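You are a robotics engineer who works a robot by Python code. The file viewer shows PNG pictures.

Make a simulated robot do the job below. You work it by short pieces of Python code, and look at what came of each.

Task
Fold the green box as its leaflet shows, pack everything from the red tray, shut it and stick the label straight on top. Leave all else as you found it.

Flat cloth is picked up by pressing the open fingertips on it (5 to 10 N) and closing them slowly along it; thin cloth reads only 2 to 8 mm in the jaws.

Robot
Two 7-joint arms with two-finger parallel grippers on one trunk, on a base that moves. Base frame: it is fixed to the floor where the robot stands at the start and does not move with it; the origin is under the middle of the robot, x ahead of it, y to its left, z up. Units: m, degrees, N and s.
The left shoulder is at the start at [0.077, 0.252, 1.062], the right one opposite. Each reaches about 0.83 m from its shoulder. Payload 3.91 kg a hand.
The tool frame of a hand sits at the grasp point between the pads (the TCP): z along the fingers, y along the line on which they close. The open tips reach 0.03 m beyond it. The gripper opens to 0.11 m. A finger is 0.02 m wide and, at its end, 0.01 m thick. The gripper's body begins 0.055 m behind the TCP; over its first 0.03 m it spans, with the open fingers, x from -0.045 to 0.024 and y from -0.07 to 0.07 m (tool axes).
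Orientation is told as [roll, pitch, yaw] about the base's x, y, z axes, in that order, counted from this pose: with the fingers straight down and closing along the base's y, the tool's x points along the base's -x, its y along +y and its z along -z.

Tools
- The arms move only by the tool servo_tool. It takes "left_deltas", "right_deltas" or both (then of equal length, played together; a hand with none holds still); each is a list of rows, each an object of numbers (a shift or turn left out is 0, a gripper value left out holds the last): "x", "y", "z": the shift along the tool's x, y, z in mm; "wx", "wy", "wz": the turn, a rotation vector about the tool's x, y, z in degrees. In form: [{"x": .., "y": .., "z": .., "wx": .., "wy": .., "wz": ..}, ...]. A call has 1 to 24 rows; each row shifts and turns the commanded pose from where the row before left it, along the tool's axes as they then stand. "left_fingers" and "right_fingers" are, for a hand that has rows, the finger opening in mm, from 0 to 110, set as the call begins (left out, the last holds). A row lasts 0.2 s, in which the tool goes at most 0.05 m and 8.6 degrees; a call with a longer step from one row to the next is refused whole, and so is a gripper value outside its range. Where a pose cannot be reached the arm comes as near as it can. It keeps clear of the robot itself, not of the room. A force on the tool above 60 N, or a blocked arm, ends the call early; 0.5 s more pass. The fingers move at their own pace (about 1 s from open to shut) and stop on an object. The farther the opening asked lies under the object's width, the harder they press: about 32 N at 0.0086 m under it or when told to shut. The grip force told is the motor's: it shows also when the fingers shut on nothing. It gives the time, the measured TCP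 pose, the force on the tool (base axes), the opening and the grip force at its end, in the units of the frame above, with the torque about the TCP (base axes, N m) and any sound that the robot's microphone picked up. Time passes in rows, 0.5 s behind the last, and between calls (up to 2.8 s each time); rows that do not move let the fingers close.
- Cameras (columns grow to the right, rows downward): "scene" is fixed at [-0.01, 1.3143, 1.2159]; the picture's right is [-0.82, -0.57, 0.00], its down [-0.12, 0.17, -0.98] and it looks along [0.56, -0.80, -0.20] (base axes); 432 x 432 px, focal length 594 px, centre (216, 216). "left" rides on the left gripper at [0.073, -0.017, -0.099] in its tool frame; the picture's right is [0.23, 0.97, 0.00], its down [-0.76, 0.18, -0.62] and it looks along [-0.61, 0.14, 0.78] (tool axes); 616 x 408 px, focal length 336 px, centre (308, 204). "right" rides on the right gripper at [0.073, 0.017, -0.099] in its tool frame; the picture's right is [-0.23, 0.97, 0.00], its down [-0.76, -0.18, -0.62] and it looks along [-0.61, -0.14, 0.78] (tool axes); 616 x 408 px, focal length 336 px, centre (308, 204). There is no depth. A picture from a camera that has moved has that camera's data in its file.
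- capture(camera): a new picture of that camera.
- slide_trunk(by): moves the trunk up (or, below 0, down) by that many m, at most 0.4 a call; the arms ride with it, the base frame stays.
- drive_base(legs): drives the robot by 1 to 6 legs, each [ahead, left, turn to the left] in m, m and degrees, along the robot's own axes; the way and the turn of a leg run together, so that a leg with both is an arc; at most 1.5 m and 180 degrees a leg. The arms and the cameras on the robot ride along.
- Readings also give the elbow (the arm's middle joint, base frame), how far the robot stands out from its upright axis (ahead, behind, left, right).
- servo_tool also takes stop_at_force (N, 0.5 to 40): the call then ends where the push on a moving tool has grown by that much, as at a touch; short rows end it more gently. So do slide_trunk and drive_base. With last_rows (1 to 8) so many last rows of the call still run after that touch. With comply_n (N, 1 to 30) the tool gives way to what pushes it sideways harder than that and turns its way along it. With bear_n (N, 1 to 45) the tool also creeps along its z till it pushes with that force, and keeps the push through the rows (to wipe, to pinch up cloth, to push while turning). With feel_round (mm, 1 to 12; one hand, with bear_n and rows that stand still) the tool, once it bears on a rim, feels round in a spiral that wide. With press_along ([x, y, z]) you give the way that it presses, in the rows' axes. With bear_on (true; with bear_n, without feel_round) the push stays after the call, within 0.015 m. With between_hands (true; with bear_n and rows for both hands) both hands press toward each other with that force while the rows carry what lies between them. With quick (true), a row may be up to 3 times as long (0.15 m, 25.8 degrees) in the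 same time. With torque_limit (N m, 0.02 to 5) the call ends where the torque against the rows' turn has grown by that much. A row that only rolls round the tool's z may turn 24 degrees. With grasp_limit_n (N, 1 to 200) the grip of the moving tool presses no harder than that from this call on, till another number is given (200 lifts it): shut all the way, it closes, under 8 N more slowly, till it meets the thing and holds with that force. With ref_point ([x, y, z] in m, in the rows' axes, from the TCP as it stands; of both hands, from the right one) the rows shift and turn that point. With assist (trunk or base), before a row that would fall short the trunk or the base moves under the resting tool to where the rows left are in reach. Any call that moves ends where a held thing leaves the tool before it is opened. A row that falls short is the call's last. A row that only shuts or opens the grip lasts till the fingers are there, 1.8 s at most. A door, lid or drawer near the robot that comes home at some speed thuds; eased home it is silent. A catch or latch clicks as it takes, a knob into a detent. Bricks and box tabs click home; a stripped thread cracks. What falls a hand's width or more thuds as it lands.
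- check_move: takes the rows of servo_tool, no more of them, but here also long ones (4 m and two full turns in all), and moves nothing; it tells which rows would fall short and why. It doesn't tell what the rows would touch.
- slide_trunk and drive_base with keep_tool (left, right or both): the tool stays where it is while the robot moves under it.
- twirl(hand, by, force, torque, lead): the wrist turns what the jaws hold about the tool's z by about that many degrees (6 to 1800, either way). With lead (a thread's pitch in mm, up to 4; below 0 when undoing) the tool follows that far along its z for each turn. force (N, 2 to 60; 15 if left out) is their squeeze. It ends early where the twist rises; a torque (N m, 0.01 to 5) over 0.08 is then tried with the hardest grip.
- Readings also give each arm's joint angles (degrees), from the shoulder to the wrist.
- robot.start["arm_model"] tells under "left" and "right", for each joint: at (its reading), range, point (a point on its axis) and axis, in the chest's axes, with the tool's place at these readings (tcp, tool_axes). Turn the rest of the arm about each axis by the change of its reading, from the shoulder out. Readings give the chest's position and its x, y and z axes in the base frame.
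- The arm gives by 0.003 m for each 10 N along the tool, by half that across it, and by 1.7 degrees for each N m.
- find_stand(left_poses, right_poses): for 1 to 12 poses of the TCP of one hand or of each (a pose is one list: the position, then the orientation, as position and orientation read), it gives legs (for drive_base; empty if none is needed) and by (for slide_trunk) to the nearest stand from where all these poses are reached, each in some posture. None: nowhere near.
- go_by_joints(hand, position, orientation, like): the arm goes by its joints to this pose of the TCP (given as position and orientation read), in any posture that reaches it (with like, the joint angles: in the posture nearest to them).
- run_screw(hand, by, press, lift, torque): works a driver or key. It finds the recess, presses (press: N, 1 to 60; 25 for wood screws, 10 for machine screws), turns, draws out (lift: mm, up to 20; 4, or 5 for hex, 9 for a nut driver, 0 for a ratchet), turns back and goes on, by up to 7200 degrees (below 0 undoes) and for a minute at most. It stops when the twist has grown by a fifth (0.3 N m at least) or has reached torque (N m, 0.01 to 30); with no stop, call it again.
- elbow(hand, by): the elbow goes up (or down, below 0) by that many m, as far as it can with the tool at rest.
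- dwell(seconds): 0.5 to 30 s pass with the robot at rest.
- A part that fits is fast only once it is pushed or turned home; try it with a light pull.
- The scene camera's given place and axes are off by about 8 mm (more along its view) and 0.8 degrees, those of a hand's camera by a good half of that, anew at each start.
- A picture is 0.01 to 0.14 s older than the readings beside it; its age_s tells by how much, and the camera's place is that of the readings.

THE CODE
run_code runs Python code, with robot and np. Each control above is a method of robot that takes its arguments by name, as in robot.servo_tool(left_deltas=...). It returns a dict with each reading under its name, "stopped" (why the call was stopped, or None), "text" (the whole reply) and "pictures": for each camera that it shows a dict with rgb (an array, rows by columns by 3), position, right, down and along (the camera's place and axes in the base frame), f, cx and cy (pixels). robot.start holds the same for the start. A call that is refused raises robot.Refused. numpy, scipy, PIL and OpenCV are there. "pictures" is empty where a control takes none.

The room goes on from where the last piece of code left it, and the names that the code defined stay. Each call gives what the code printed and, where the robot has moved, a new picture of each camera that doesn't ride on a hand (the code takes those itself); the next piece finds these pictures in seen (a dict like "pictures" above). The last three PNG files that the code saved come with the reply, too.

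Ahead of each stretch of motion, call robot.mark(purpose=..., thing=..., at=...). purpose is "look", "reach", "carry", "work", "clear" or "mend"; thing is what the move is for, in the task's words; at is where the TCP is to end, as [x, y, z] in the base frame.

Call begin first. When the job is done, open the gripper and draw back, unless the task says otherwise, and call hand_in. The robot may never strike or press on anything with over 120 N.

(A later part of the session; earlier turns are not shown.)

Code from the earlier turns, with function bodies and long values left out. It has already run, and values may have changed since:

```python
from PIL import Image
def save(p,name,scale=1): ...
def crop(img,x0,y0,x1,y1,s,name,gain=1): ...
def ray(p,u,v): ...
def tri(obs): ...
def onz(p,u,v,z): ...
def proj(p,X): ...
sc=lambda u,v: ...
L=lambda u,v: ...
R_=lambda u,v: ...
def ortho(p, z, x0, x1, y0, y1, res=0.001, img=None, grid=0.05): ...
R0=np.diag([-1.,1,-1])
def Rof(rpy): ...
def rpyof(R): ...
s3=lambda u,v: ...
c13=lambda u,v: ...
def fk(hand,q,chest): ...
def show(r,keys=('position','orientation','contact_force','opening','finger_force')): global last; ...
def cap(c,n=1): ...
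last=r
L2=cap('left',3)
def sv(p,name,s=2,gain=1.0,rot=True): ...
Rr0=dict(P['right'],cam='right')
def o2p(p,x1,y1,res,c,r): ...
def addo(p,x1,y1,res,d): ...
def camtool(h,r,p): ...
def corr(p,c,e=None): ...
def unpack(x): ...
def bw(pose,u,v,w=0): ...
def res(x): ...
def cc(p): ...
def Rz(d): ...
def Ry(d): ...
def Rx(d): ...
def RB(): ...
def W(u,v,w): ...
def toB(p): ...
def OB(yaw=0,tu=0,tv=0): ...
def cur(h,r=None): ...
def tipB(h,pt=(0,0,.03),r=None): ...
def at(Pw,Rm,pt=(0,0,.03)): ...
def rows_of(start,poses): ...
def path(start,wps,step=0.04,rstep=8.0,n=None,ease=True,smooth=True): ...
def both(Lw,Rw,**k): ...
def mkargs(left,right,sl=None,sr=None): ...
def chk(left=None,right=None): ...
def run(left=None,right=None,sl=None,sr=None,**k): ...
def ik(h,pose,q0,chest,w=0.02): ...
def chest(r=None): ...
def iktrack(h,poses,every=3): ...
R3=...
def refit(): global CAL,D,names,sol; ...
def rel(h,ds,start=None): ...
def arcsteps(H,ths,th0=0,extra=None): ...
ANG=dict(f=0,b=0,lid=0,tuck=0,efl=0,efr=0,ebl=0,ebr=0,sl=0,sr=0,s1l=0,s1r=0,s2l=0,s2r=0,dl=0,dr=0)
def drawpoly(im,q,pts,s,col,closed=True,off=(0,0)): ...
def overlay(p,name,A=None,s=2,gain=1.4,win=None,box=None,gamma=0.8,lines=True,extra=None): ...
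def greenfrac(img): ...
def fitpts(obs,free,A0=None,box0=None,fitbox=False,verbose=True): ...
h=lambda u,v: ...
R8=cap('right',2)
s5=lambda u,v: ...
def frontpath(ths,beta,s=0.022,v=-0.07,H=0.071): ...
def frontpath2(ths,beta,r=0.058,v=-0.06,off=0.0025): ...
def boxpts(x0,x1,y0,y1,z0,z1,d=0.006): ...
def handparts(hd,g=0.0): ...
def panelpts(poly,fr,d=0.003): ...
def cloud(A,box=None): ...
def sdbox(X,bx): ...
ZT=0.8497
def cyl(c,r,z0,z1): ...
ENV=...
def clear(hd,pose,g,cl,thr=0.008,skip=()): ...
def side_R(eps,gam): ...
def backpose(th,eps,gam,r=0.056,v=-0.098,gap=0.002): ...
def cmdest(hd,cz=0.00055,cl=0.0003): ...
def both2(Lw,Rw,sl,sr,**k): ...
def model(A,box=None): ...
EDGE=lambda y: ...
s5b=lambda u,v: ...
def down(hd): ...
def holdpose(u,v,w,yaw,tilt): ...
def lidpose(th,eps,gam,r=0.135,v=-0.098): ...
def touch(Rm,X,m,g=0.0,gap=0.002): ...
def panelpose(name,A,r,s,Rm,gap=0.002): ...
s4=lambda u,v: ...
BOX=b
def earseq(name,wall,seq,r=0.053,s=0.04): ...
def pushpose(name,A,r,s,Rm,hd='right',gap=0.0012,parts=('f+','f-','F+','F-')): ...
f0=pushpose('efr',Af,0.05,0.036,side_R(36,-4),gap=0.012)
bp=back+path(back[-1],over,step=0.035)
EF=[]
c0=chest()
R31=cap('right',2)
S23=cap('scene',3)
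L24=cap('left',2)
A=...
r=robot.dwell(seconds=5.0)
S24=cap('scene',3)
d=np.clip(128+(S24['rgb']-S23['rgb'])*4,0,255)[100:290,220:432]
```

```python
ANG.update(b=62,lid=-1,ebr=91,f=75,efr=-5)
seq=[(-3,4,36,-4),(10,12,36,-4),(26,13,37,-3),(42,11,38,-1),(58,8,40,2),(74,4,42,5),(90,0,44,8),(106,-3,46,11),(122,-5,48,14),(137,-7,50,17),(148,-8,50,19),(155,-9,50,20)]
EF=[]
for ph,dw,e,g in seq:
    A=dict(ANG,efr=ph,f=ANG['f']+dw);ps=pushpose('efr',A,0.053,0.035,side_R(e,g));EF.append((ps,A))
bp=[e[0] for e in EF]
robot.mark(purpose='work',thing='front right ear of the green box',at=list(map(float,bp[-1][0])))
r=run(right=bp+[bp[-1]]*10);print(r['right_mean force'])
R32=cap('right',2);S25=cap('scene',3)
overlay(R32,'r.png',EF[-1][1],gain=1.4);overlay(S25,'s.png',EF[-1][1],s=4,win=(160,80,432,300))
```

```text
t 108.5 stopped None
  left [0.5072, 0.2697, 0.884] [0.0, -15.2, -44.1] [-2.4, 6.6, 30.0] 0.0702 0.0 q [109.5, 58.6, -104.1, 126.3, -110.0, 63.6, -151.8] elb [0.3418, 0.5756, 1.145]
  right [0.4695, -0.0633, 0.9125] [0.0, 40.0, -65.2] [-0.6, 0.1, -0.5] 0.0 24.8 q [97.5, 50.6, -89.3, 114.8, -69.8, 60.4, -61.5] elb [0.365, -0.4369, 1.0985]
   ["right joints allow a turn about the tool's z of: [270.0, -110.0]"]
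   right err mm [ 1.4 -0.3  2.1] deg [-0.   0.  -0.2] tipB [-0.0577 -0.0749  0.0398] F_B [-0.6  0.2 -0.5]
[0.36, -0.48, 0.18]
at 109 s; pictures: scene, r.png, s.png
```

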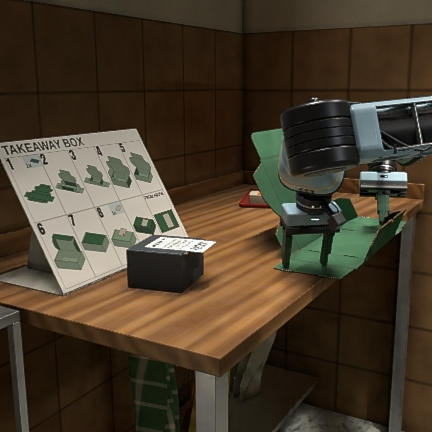

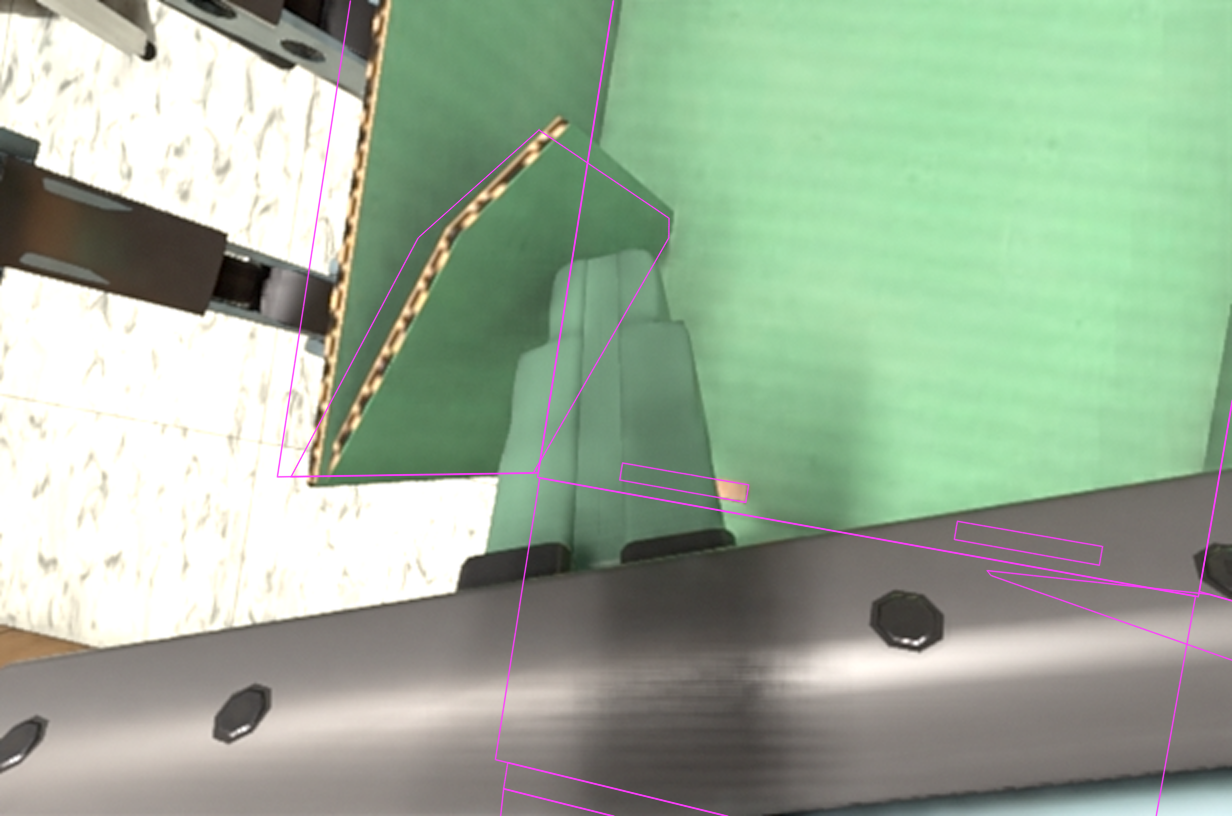

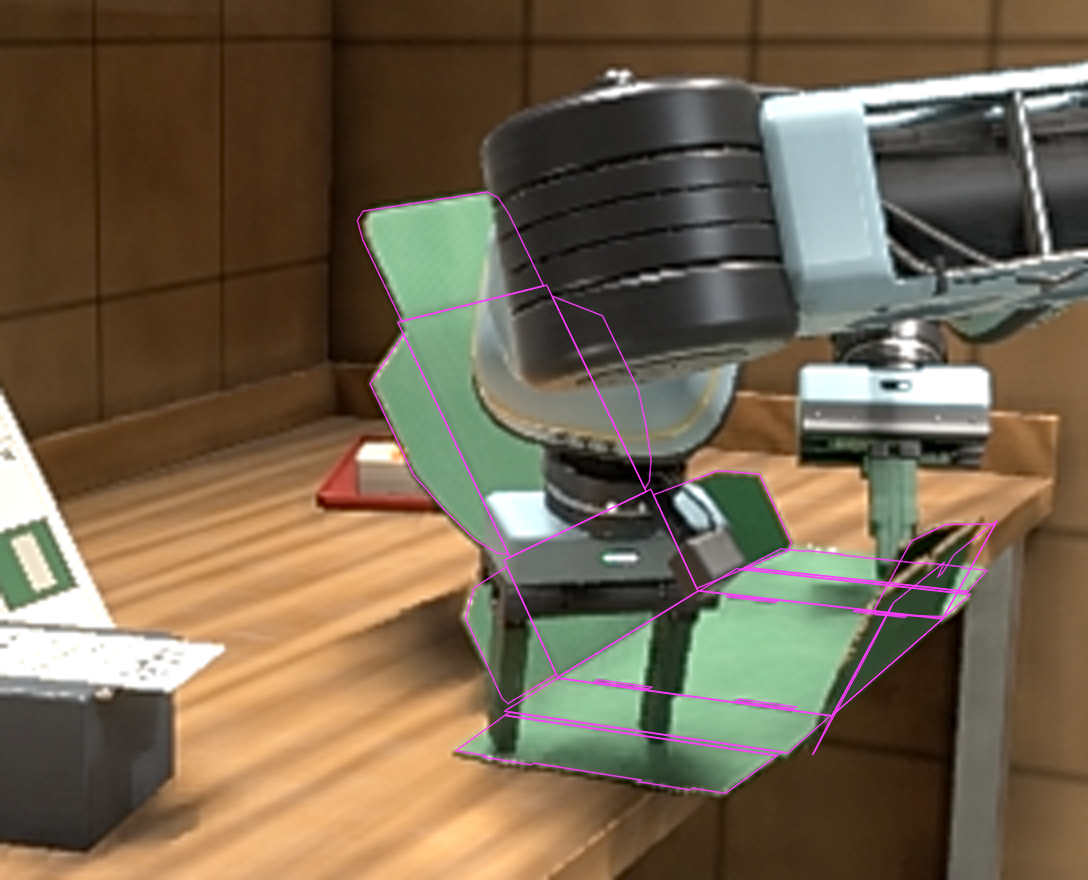

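```python
ENV['block']=np.array([[x,y,z] for x,y in [onz(cc(L2),*h(*uv),ZT+0.068)[:2] for uv in [(992,72),(945,283),(1168,270),(1232,110),(1100,66),(968,180),(1055,277)]] for z in (ZT+0.03,ZT+0.07)]+[[0.60,0.44,ZT+.07],[0.585,0.50,ZT+.07]])
print(ENV['block'][::2])
def lean(sgn,eps,gam):
    "closing line in the v-w plane; sgn=+1 left side (fingers point to -v), -1 right side; gam>0 points toward the robot"
    return RB()@Rz(-sgn*gam)@Rx(-sgn*(90-eps))@R0
ANG.update(f=71,efr=88)
Rback=[pushpose('efr',dict(ANG,efr=ph),0.053,0.036,side_R(e,g)) for ph,e,g in [(135,52,19),(112,55,18),(90,60,18),(74,66,20)]]
Rw=[at(W(-0.03,-0.155,0.075),OB(-50,0,14)),at(W(0.0,-0.125,0.105),OB(-10,0,2)),at(W(0.005,-0.112,0.10),OB(0))]
b_=Rback+path(Rback[-1],Rw,step=0.03)
sl=cmdest('left',cz=0.00035,cl=0.0002)
l0=pushpose('ebl',dict(ANG,ebl=0),0.05,0.048,lean(1,35,26),hd='left',gap=0.013)
up=holdpose(0.014,0.237,0.022,-50,15)
a=[sl]*3+path(sl,[up],n=2,ease=False)+path(up,[at(W(0.06,0.235,0.045),Rz(-15)@lean(1,55,20)),at(W(0.125,0.21,0.04),lean(1,38,25)),l0],step=0.03)
print(len(a),len(b_));r=robot.check_move(**mkargs(a,b_,sl,None));print(r['text'])
cl=cloud(ANG)
for pa in a[5:]: print('L',np.round(toB(pa[0]+pa[1]@[0,0,.03]),3),clear('left',pa,0.0,cl,thr=0.012))
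for pb in b_[3:]: print('R',np.round(toB(pb[0]+pb[1]@[0,0,.03]),3),clear('right',pb,0.0,cl,thr=0.008))
print(clear('right',at(W(0.005,-0.112,0.002),OB(0)),0.07,cl,thr=0.012))
seq=[(0,4,35,26),(12,12,35,25),(26,14,35,22),(42,13,35,18),(58,11,36,13),(74,8,37,8),(90,5,38,3),(106,2,39,-2),(122,0,40,-7),(136,-1,40,-11),(148,-2,40,-14),(155,-2,40,-15)]
EL=[]
for ph,dw,e,g in seq:
    A=dict(ANG,ebl=ph,b=ANG['b']+dw);ps=pushpose('ebl',A,0.053,0.04,lean(1,e,g),hd='left');EL.append((ps,A))
    print(ph,np.round(toB(ps[0]+ps[1]@[0,0,.03]),3),clear('left',ps,0,cloud(A),thr=0.008))
iktrack('left',a[3:]+[e[0] for e in EL],3);iktrack('right',b_,3)
```

```text
[[0.6562 0.4196 0.8797]
 [0.7569 0.4536 0.8797]
 [0.7234 0.5677 0.8797]
 [0.6462 0.538  0.8797]
 [0.6433 0.4656 0.8797]
 [0.7028 0.4354 0.8797]
 [0.7405 0.5104 0.8797]
 [0.6    0.44   0.9197]]
15 15
left hand would fall short: row 13, 14 (row 13: joint 7 at its end (1 is at the shoulder); short by 0.025 m and 8.0 degrees; another posture of the arm reaches the last pose; with assist the robot looks for a place from which the rows are in reach)
L [0.02  0.233 0.028] []
L [0.023 0.237 0.034] []
L [0.03  0.239 0.039] []
L [0.041 0.239 0.042] []
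L [0.053 0.236 0.044] []
L [0.071 0.232 0.045] []
L [0.103 0.222 0.043] []
L [0.125 0.211 0.04 ] []
L [0.125 0.187 0.034] []
L [0.124 0.169 0.03 ] []
R [-0.047 -0.147  0.048] []
R [-0.045 -0.149  0.053] []
R [-0.04  -0.152  0.062] []
R [-0.034 -0.154  0.07 ] []
R [-0.029 -0.155  0.077] []
R [-0.024 -0.153  0.085] []
R [-0.018 -0.149  0.092] []
R [-0.012 -0.142  0.098] []
R [-0.006 -0.134  0.103] []
R [-0.001 -0.126  0.105] []
R [ 0.003 -0.117  0.103] []
R [ 0.005 -0.112  0.1  ] []
['f+/base 1', 'f+/table 2', 'f-/sr 1', 'f-/table 2', 'body/ebr 11']
0 [0.107 0.172 0.03 ] ['f+/ebl 7', 'f-/ebl 1']
12 [0.092 0.171 0.035] ['f+/ebl 7', 'f-/ebl 1']
26 [0.078 0.168 0.038] ['f+/ebl 7', 'f-/ebl 1']
42 [0.067 0.161 0.042] ['f-/ebl 2']
58 [0.058 0.151 0.045] ['f-/ebl 2']
74 [0.051 0.14  0.049] ['f-/ebl 2']
90 [0.043 0.126 0.052] ['f+/ebl 8', 'f-/ebl 1']
106 [0.041 0.111 0.053] ['f+/ebl 7', 'f-/ebl 1']
122 [0.046 0.096 0.052] ['f+/ebl 6', 'f-/ebl 2']
136 [0.053 0.085 0.05 ] ['f+/ebl 4', 'f-/ebl 2']
148 [0.061 0.075 0.048] ['f+/ebl 3', 'f-/ebl 2']
155 [0.067 0.07  0.047] ['f+/ebl 2', 'f-/ebl 2']
0 [ 110.   59. -104.  126. -109.   64. -153.] 0.0 0.0 [0.34 0.57 1.14]
3 [ 112.   61. -100.  120.  -90.   66. -162.] 0.0 0.0 [0.33 0.58 1.15]
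6 [  89.   53.  -70.   97.  -74.   84. -172.] 0.0 0.0 [0.35 0.55 1.08]
8 [  68.   32.  -26.   78.  -90.  108. -172.] 0.0034 0.6 [0.36 0.47 0.98]
9 [  68.   27.  -22.   71.  -90.  108. -172.] 0.0075 1.3 [0.37 0.45 0.97]
10 [  68.   25.  -22.   69.  -90.  106. -172.] 0.0086 1.6 [0.37 0.43 0.96]
11 [  68.   23.  -23.   69.  -90.  105. -172.] 0.0082 1.5 [0.38 0.42 0.96]
12 [  65.   24.  -22.   72.  -90.  106. -172.] 0.0024 0.4 [0.37 0.43 0.95]
15 [  54.   27.  -17.   91.  -90.  100. -159.] 0.0 0.0 [0.32 0.45 0.92]
18 [  46.   26.  -16.  110. -101.   90. -138.] 0.0 0.0 [0.28 0.44 0.9 ]
21 [  45.   21.  -19.  116. -117.   85. -122.] 0.0 0.0 [0.28 0.41 0.88]
23 [  46.   19.  -21.  115. -122.   83. -119.] 0.0 0.0 [0.29 0.4  0.88]
0 [ 99.  50. -89. 112. -70.  62. -62.] 0.0 0.0 [ 0.37 -0.44  1.11]
3 [105.  55. -92. 118. -79.  70. -56.] 0.0 0.0 [ 0.35 -0.46  1.13]
6 [110.  54. -91. 121. -85.  75. -65.] 0.0 0.0 [ 0.36 -0.45  1.15]
9 [114.  48. -91. 119. -86.  81. -82.] 0.0 0.0 [ 0.38 -0.43  1.16]
12 [117.  40. -92. 115. -87.  87. -99.] 0.0 0.0 [ 0.41 -0.39  1.18]
14 [ 117.   35.  -93.  112.  -88.   88. -108.] 0.0 0.0 [ 0.43 -0.37  1.18]
at 109 s; pictures: scene
```

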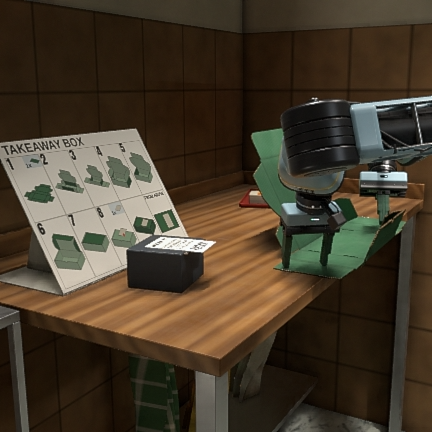

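```python
def lean(sgn,eps,gam,yaw=0): return RB()@Rz(-sgn*gam)@Rx(-sgn*(90-eps))@Rz(yaw)@R0
l0=pushpose('ebl',dict(ANG,ebl=0),0.05,0.048,lean(1,35,25,45),hd='left',gap=0.013)
a=[sl]*3+path(sl,[up],n=2,ease=False)+path(up,[at(W(0.06,0.235,0.045),lean(1,56,8,0)),at(W(0.128,0.21,0.042),lean(1,38,23,40)),l0],step=0.03)
print(len(a),len(b_));r=robot.check_move(**mkargs(a,b_,sl,None));print(r['text'])
for pa in a[-6:]: print('L',np.round(toB(pa[0]+pa[1]@[0,0,.03]),3),clear('left',pa,0.0,cl,thr=0.015))
seq=[(0,4,35,25,45),(12,12,35,25,45),(26,14,35,22,43),(42,13,35,18,40),(58,11,36,13,36),(74,8,37,8,32),(90,5,38,3,28),(106,2,39,-2,24),(122,0,40,-7,20),(136,-1,40,-11,16),(148,-2,40,-14,13),(155,-2,40,-15,12)]
EL=[]
for ph,dw,e,g,y in seq:
    A=dict(ANG,ebl=ph,b=ANG['b']+dw);ps=pushpose('ebl',A,0.053,0.04,lean(1,e,g,y),hd='left');EL.append((ps,A))
    print(ph,np.round(toB(ps[0]+ps[1]@[0,0,.03]),3),clear('left',ps,0,cloud(A),thr=0.008,skip=('ebl',)))
iktrack('left',a[3:]+[e[0] for e in EL],3)
```

```text
19 15
every row is in reach
L [0.086 0.229 0.045] []
L [0.106 0.223 0.044] []
L [0.122 0.217 0.043] []
L [0.128 0.209 0.042] []
L [0.126 0.184 0.037] ['f+/ebl 14']
L [0.124 0.166 0.034] ['f+/ebl 14', 'body/dl 14']
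0 [0.108 0.168 0.035] []
12 [0.091 0.168 0.04 ] []
26 [0.075 0.168 0.04 ] []
42 [0.061 0.164 0.04 ] []
58 [0.053 0.155 0.042] []
74 [0.049 0.142 0.046] []
90 [0.048 0.128 0.05 ] []
106 [0.046 0.111 0.054] []
122 [0.045 0.095 0.054] []
136 [0.052 0.083 0.051] []
148 [0.06  0.075 0.048] []
155 [0.065 0.071 0.046] []
0 [ 110.   59. -104.  126. -109.   64. -153.] 0.0 0.0 [0.34 0.57 1.14]
3 [ 111.   62. -101.  124.  -97.   63. -153.] 0.0 0.0 [0.33 0.58 1.15]
6 [ 109.   63.  -98.  114.  -80.   61. -152.] 0.0 0.0 [0.32 0.59 1.15]
9 [ 105.   60.  -95.  101.  -63.   61. -150.] 0.0 0.0 [0.33 0.58 1.14]
12 [ 101.   47.  -92.   74.  -46.   73. -149.] 0.0 0.0 [0.38 0.53 1.11]
15 [  99.   40.  -92.   67.  -39.   75. -143.] 0.0 0.0 [0.41 0.49 1.09]
18 [  98.   49.  -92.   85.  -41.   65. -138.] 0.0 0.0 [0.37 0.54 1.1 ]
21 [  99.   56.  -95.  104.  -51.   44. -129.] 0.0 0.0 [0.35 0.56 1.11]
24 [ 108.   53. -105.  116.  -80.   27.  -98.] 0.0 0.0 [0.36 0.55 1.13]
27 [ 107.   48. -105.  115. -102.   24.  -79.] 0.0 0.0 [0.38 0.53 1.13]
at 109 s; pictures: scene
```

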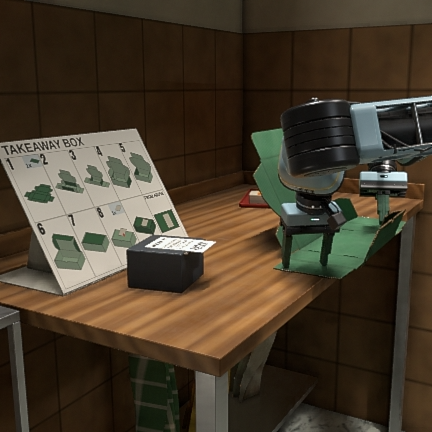

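```python
np.set_printoptions(precision=4,suppress=True,linewidth=160)
for p in a: print(toB(p[0]+p[1]@[0,0,.03]), np.round(rpyof(p[1])))
print()
for p in b_: print(toB(p[0]+p[1]@[0,0,.03]), np.round(rpyof(p[1])))
print()
for e in EL: print(toB(e[0][0]+e[0][1]@[0,0,.03]), np.round(rpyof(e[0][1])), {k:round(float(v)) for k,v in e[1].items() if k in('b','ebl')} if isinstance(e[1],dict) else e[1:])
S=cap('scene',1);overlay(S,'s.png',ANG,s=4,win=(160,80,432,300))
Lp=cap('left',1);Rp=cap('right',1);overlay(Lp,'l.png');overlay(Rp,'r.png')
```

```text
[ 0.0212  0.228  -0.0051] [ -0. -15. -44.]
[ 0.0212  0.228  -0.0051] [ -0. -15. -44.]
[ 0.0212  0.228  -0.0051] [ -0. -15. -44.]
[0.0207 0.2288 0.0097] [  0. -15. -45.]
[0.0202 0.2296 0.0246] [ -0. -15. -45.]
[0.0204 0.232  0.027 ] [ -3. -15. -42.]
[0.0225 0.2356 0.0314] [ -8. -14. -35.]
[0.0266 0.2378 0.0351] [-14. -12. -28.]
[0.0325 0.2388 0.0383] [-19. -10. -22.]
[0.0398 0.2387 0.041 ] [-24.  -8. -16.]
[0.0481 0.2377 0.0431] [-29.  -5. -10.]
[0.0571 0.2357 0.0446] [-33.  -1.  -5.]
[0.0681 0.2332 0.0454] [-36.   4.  -1.]
[0.0862 0.229  0.0452] [-38.  11.   2.]
[0.1064 0.2233 0.0445] [-41.  17.   5.]
[0.1224 0.2166 0.0433] [-43.  24.   7.]
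[0.128  0.2095 0.0418] [-44.  31.   9.]
[0.1256 0.1836 0.0372] [-45.  34.  10.]
[0.1237 0.1656 0.0343] [-45.  35.  10.]

[-0.0422 -0.087   0.0421] [  0.  38. -66.]
[-0.038  -0.1078  0.0461] [  0.  35. -67.]
[-0.0445 -0.1313  0.0478] [  0.  30. -67.]
[-0.0473 -0.1465  0.0479] [  0.  24. -65.]
[-0.0449 -0.1487  0.0526] [  2.  22. -61.]
[-0.0396 -0.1518  0.0618] [  5.  18. -55.]
[-0.034  -0.1539  0.0701] [  8.  14. -48.]
[-0.0286 -0.1553  0.0773] [  9.  10. -42.]
[-0.0235 -0.1535  0.0847] [  8.   8. -35.]
[-0.0178 -0.1487  0.0919] [  7.   6. -28.]
[-0.0118 -0.1419  0.0983] [  6.   4. -20.]
[-0.0059 -0.1341  0.1029] [  4.   2. -13.]
[-0.0007 -0.1262  0.105 ] [ 2.  1. -6.]
[ 0.0032 -0.1172  0.1027] [1. 0. 1.]
[ 0.005 -0.112  0.1  ] [-0.  0.  5.]

[0.1077 0.1678 0.0349] [-45.  35.  10.] {'b': 66, 'ebl': 0}
[0.0914 0.1679 0.0395] [-45.  35.  10.] {'b': 74, 'ebl': 12}
[0.0752 0.1677 0.0399] [-46.  34.  11.] {'b': 76, 'ebl': 26}
[0.0613 0.1644 0.0396] [-48.  32.  13.] {'b': 75, 'ebl': 42}
[0.0526 0.1548 0.0423] [-48.  28.  15.] {'b': 73, 'ebl': 58}
[0.049  0.1421 0.0462] [-48.  25.  18.] {'b': 70, 'ebl': 74}
[0.0484 0.1278 0.0497] [-48.  22.  20.] {'b': 67, 'ebl': 90}
[0.0461 0.111  0.0535] [-48.  18.  23.] {'b': 64, 'ebl': 106}
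[0.0452 0.0947 0.0543] [-48.  15.  25.] {'b': 62, 'ebl': 122}
[0.0517 0.083  0.051 ] [-49.  12.  26.] {'b': 61, 'ebl': 136}
[0.0601 0.075  0.0475] [-49.  10.  27.] {'b': 60, 'ebl': 148}
[0.0653 0.0709 0.0456] [-49.   9.  28.] {'b': 60, 'ebl': 155}
at 109 s; pictures: s.png, l.png, r.png
```

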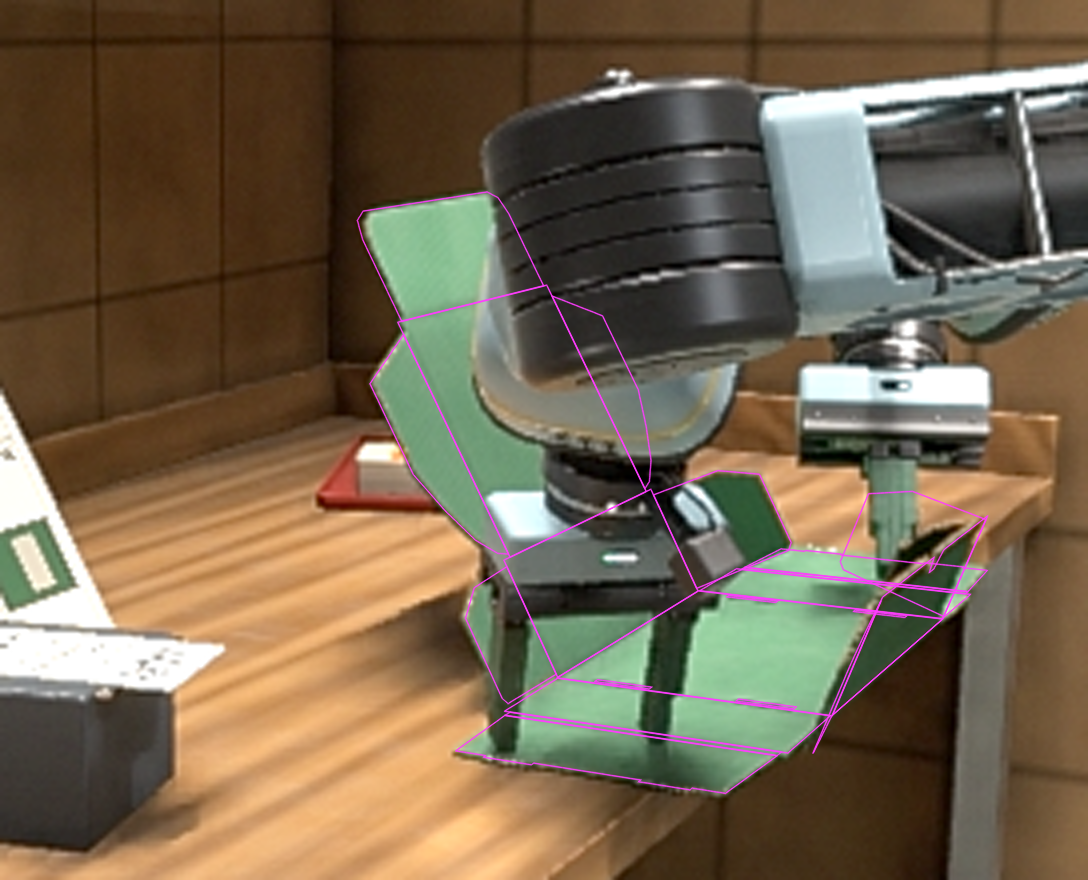

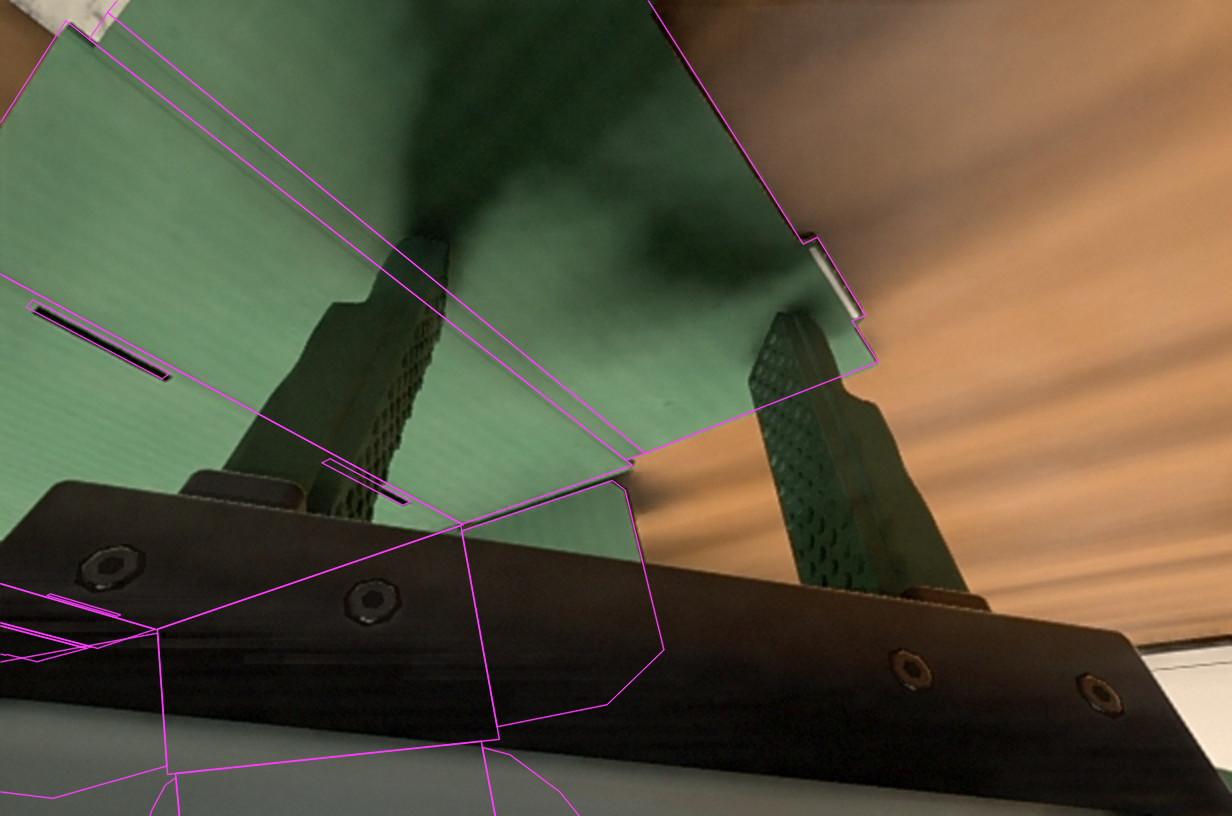

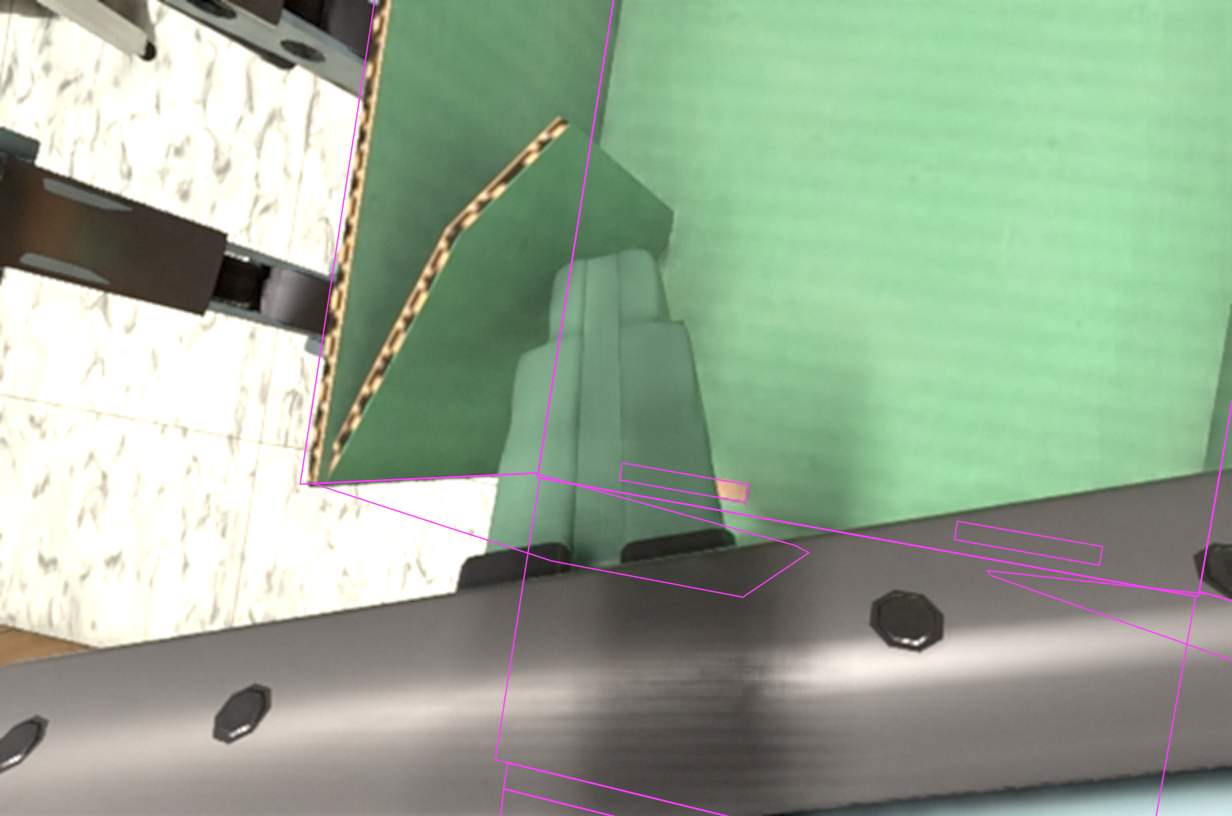

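```python
robot.mark(purpose='reach',thing='back-left ear of the green box',at=[float(x) for x in a[-1][0]])
r=run(a,b_,sl=sl,left_fingers=0)
S=cap('scene',1);Lp=cap('left',1);Rp=cap('right',1)
overlay(S,'s.png',ANG,s=4,win=(160,80,432,300));overlay(Lp,'l.png');overlay(Rp,'r.png')
```

```text
t 109.4 stopped stopped in row 3 (left hand): the force on the tool passed its limit at 104 N (the readings are from after the stop); the commanded pose is now the measured one
  left [0.5092, 0.2702, 0.8846] [-0.1, -15.2, -44.0] [-0.9, -0.8, 0.5] 0.0431 0.2 q [109.7, 58.6, -103.8, 126.5, -109.8, 64.0, -151.5] elb [0.3432, 0.5762, 1.139]
  right [0.4856, -0.0733, 0.9143] [-0.3, 37.8, -65.9] [0.7, 0.4, 0.2] 0.0 25.1 q [98.7, 50.5, -88.9, 112.7, -70.2, 62.7, -61.5] elb [0.3669, -0.438, 1.1032]
   ["left joints allow a turn about the tool's z of: [20.0, -330.0]", "right joints allow a turn about the tool's z of: [270.0, -110.0]", 'stops so far: 1, the hardest at 104 N', 'stopped in row 3 (left hand): the force on the tool passed its limit at 104 N (the readings are from after the stop); the commanded pose is now the measured one']
   left err mm [-116.6   47.8  -16.6] deg [ 31.2 -62.  -55.6] tipB [0.0226 0.2297 0.0059] F_B [-1.  -0.7  0.5]
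   right err mm [-41.    7.6 -65.4] deg [ 20.1  34.8 -68.1] tipB [-0.0421 -0.0871  0.0409] F_B [0.7 0.3 0.2]
at 110 s; hardest force stop 104 N; pictures: scene, s.png, l.png, r.png
```

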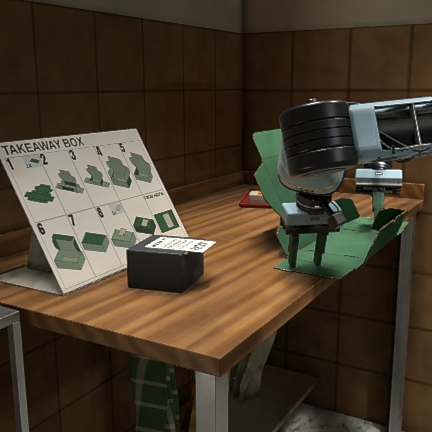

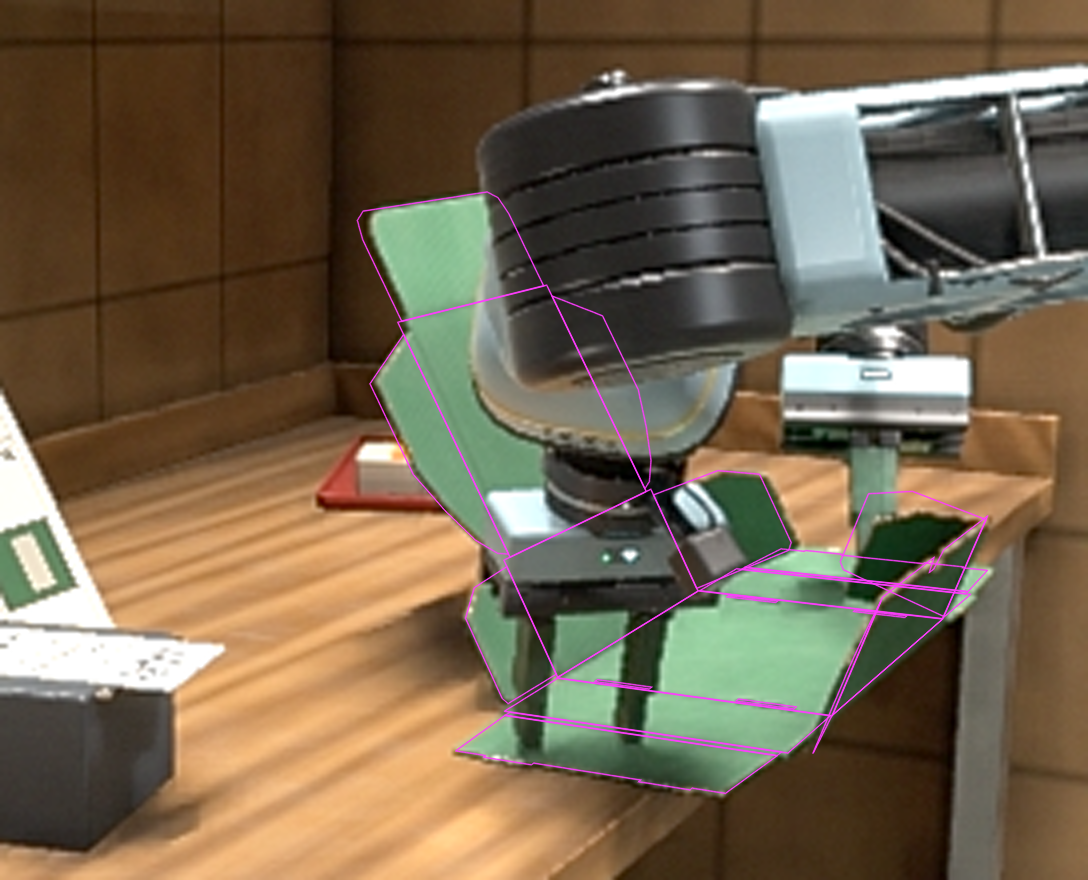

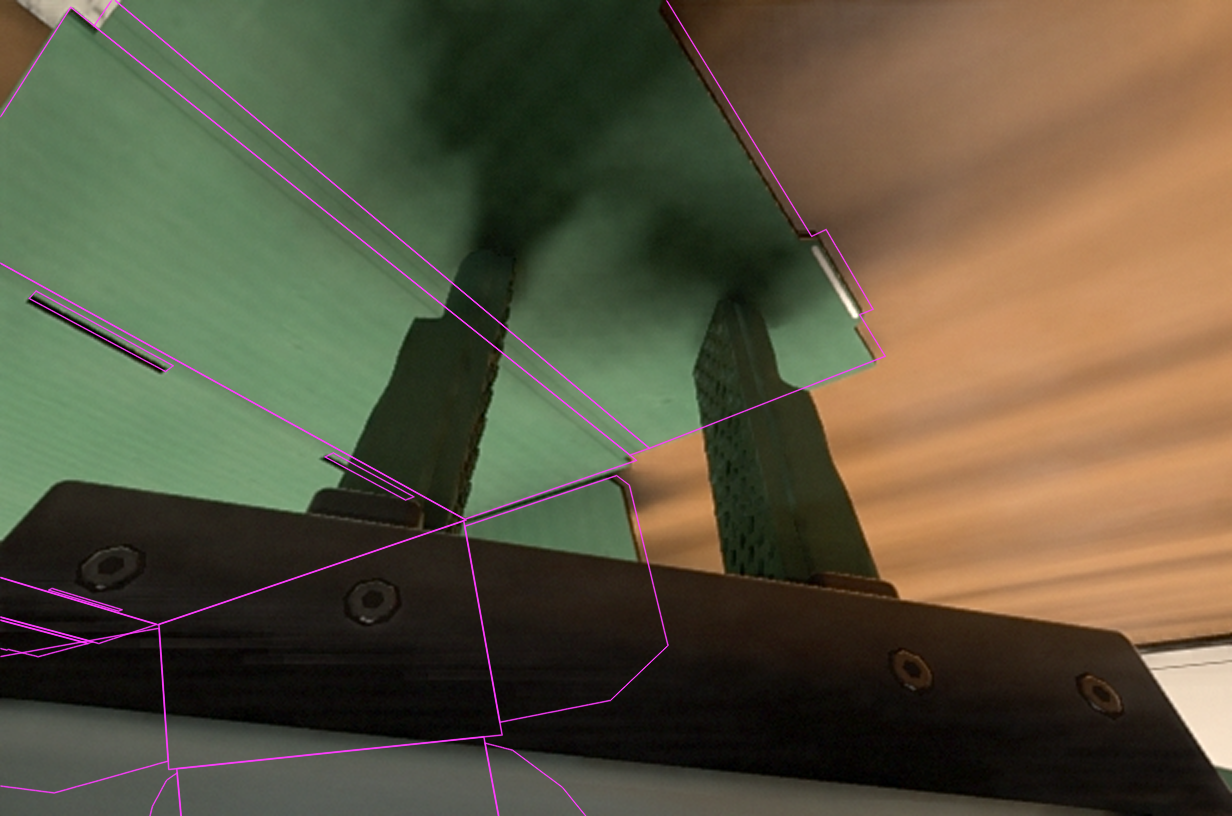

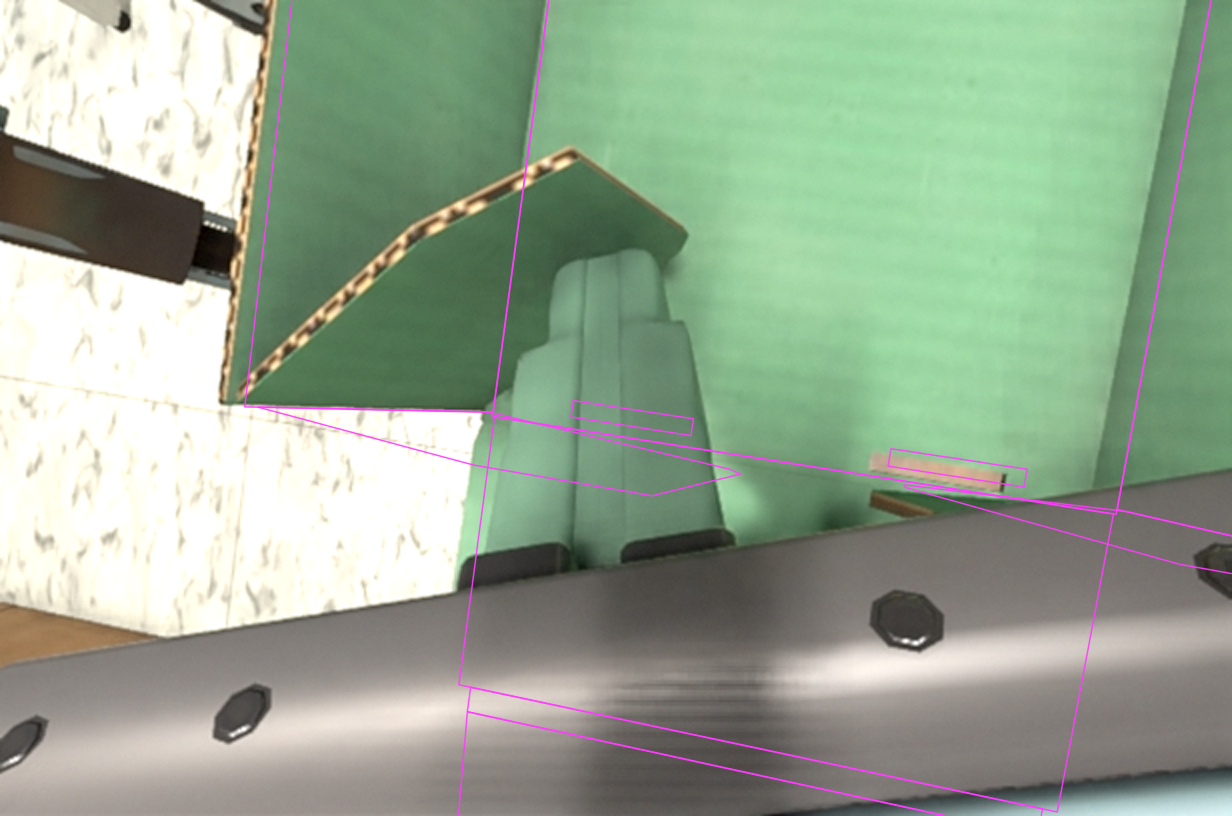

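```python
obs=[(Rp,'f',6,h(223,402)),(Rp,'f',7,h(483,412)),(Rp,'slot1-1',(0),h(1006,473)),(Rp,'slot1-1',3,h(871,453)),
     (Lp,'sl',1,h(632,461)),(Lp,'s2l',1,h(877,358)),(Lp,'sl',2,h(72,10)),(S,'tuck',3,s4(368,216))]
A1,B1=fitpts(obs[:7],['f'],ANG,BOX,True)
print(BOX)
overlay(Lp,'l.png',A1,box=B1);overlay(Rp,'r.png',A1,box=B1);overlay(S,'s.png',A1,box=B1,s=4,win=(160,80,432,300))
```

```text
{'f': np.float64(71.0)} box [0.5099 0.0324 0.0732 0.8497] 4.195447001558775 res [-0.   0.1 -2.5 -0.9  0.9  0.9  0.9 -0.3 -0.7  0.9  0.3  2.2 -0.3 -0.6]
[0.5123 0.0339 0.0873 0.8497]
at 110 s; pictures: l.png, r.png, s.png
```

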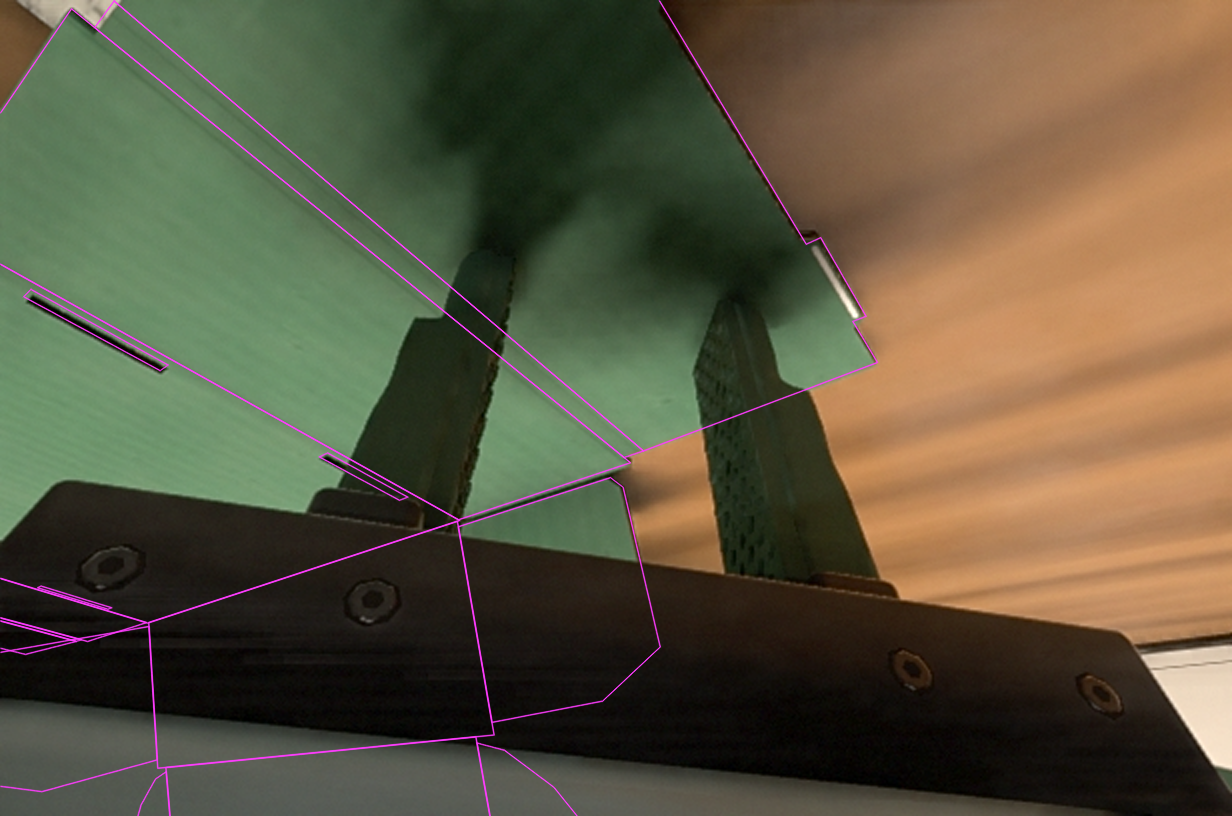

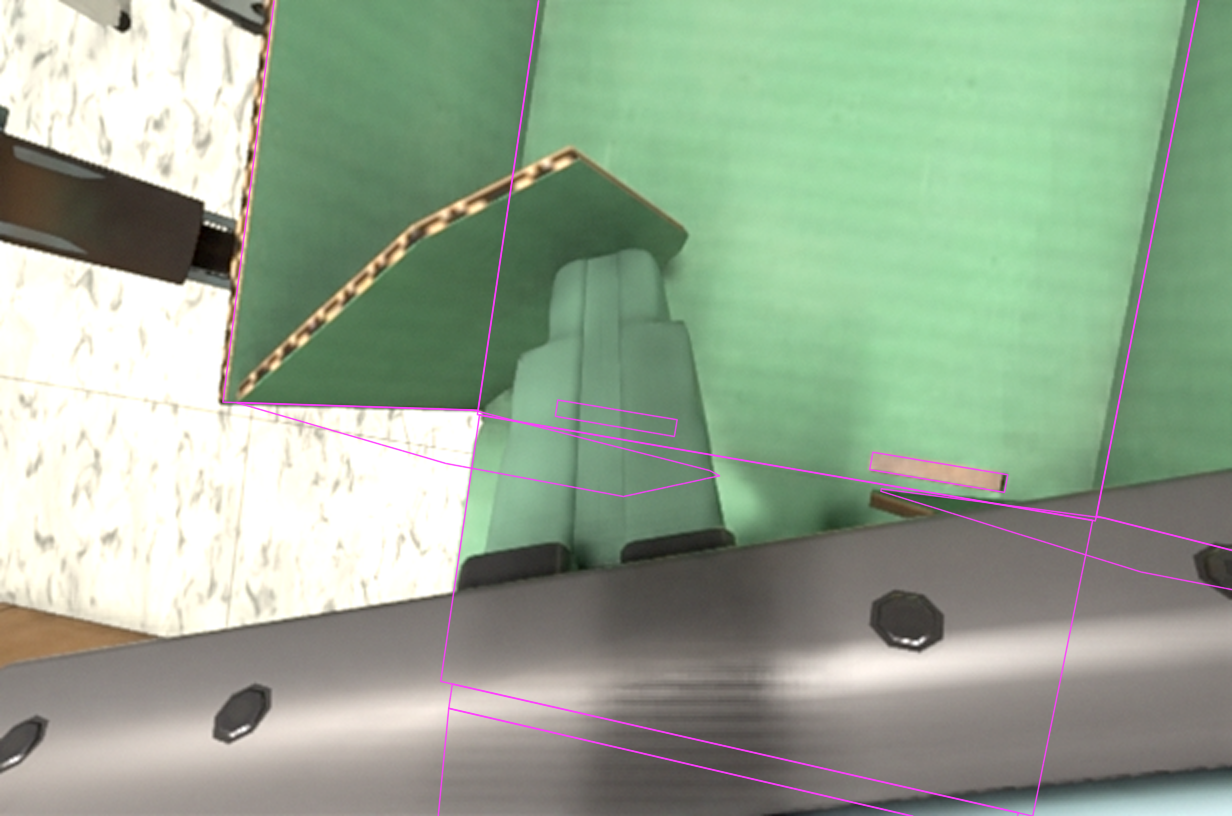

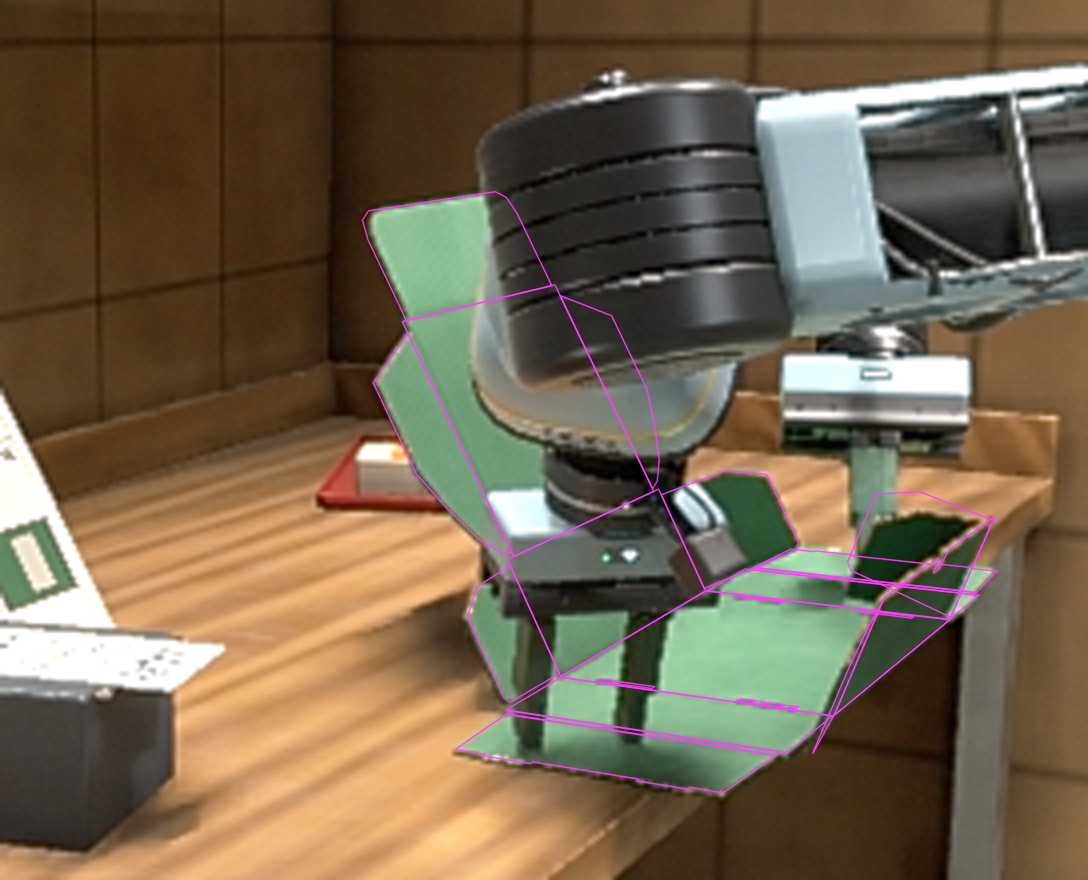

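```python
def rebox(ps,B0,B1):
    Q=Rz(np.degrees(B1[2]-B0[2]));o0=np.array([B0[0],B0[1],B0[3]]);o1=np.array([B1[0],B1[1],B1[3]])
    return [(Q@(p-o0)+o1,Q@Rm) for p,Rm in ps]
B0=np.array(BOX);BOX=B1
a2=rebox(a,B0,B1);b2=rebox(b_,B0,B1);ELp=rebox([e[0] for e in EL],B0,B1)
l1=rel('left',[(0,0,6),(0,1,9),(0,1,7)])
robot.mark(purpose='clear',thing='front-right ear and left flap of the green box',at=[float(x) for x in l1[-1][0]])
r=run(l1,b2[1:4])
if not r['stopped']:
    robot.mark(purpose='reach',thing='back-left ear of the green box',at=[float(x) for x in a2[-1][0]])
    r=run(a2[5:],b2[4:],sl=l1[-1],sr=b2[3],left_fingers=0)
S=cap('scene',1);Lp=cap('left',1);Rp=cap('right',1)
overlay(S,'s.png',ANG,s=4,win=(160,80,432,300));overlay(Lp,'l.png');overlay(Rp,'r.png')
```

```text
t 111.6 stopped None
  left [0.5089, 0.2697, 0.906] [0.1, -15.2, -43.9] [0.4, -1.0, 0.5] 0.0427 0.2 q [111.5, 59.5, -102.2, 127.8, -107.1, 65.9, -152.0] elb [0.3398, 0.5772, 1.1505]
  right [0.477, -0.1294, 0.9237] [0.1, 24.4, -65.6] [-0.5, -0.1, -0.5] 0.0 25.3 q [103.8, 56.7, -90.4, 119.9, -79.4, 70.3, -55.4] elb [0.3449, -0.4614, 1.127]
   ["left joints allow a turn about the tool's z of: [20.0, -330.0]", "right joints allow a turn about the tool's z of: [230.0, -110.0]", 'stops so far: 1, the hardest at 104 N']
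   left err mm [-0.3 -2.5 -0.6] deg [ 0.1 -0.1  0.2] tipB [0.0217 0.2309 0.0273] F_B [ 0.3 -1.   0.5]
   right err mm [-1.5 -1.  -1.3] deg [0.4 0.1 0.2] tipB [-0.0489 -0.1473  0.0467] F_B [-0.5 -0.1 -0.5]
t 114.8 stopped None
  left [0.6265, 0.2264, 0.9016] [-45.2, 35.5, 9.3] [-0.2, 0.1, -0.2] 0.0 25.1 q [98.1, 39.7, -90.8, 68.1, -40.2, 74.4, -141.8] elb [0.4098, 0.4931, 1.0905]
  right [0.5209, -0.0802, 0.9789] [0.4, 0.2, 4.1] [0.3, -0.7, -0.6] 0.0 24.1 q [116.0, 36.7, -92.0, 114.4, -88.5, 88.3, -106.7] elb [0.4254, -0.3719, 1.175]
   ["left joints allow a turn about the tool's z of: [30.0, -340.0]", "right joints allow a turn about the tool's z of: [280.0, -60.0]", 'stops so far: 1, the hardest at 104 N']
   left err mm [-3.6 -2.9  0.4] deg [0.  0.1 0.2] tipB [0.1202 0.1626 0.0347] F_B [-0.2  0.1 -0.2]
   right err mm [-2.3 -1.1 -0.8] deg [ 0.4  0.2 -0.1] tipB [ 0.0026 -0.1129  0.0992] F_B [ 0.2 -0.7 -0.6]
at 115 s; pictures: scene, s.png, l.png, r.png
```

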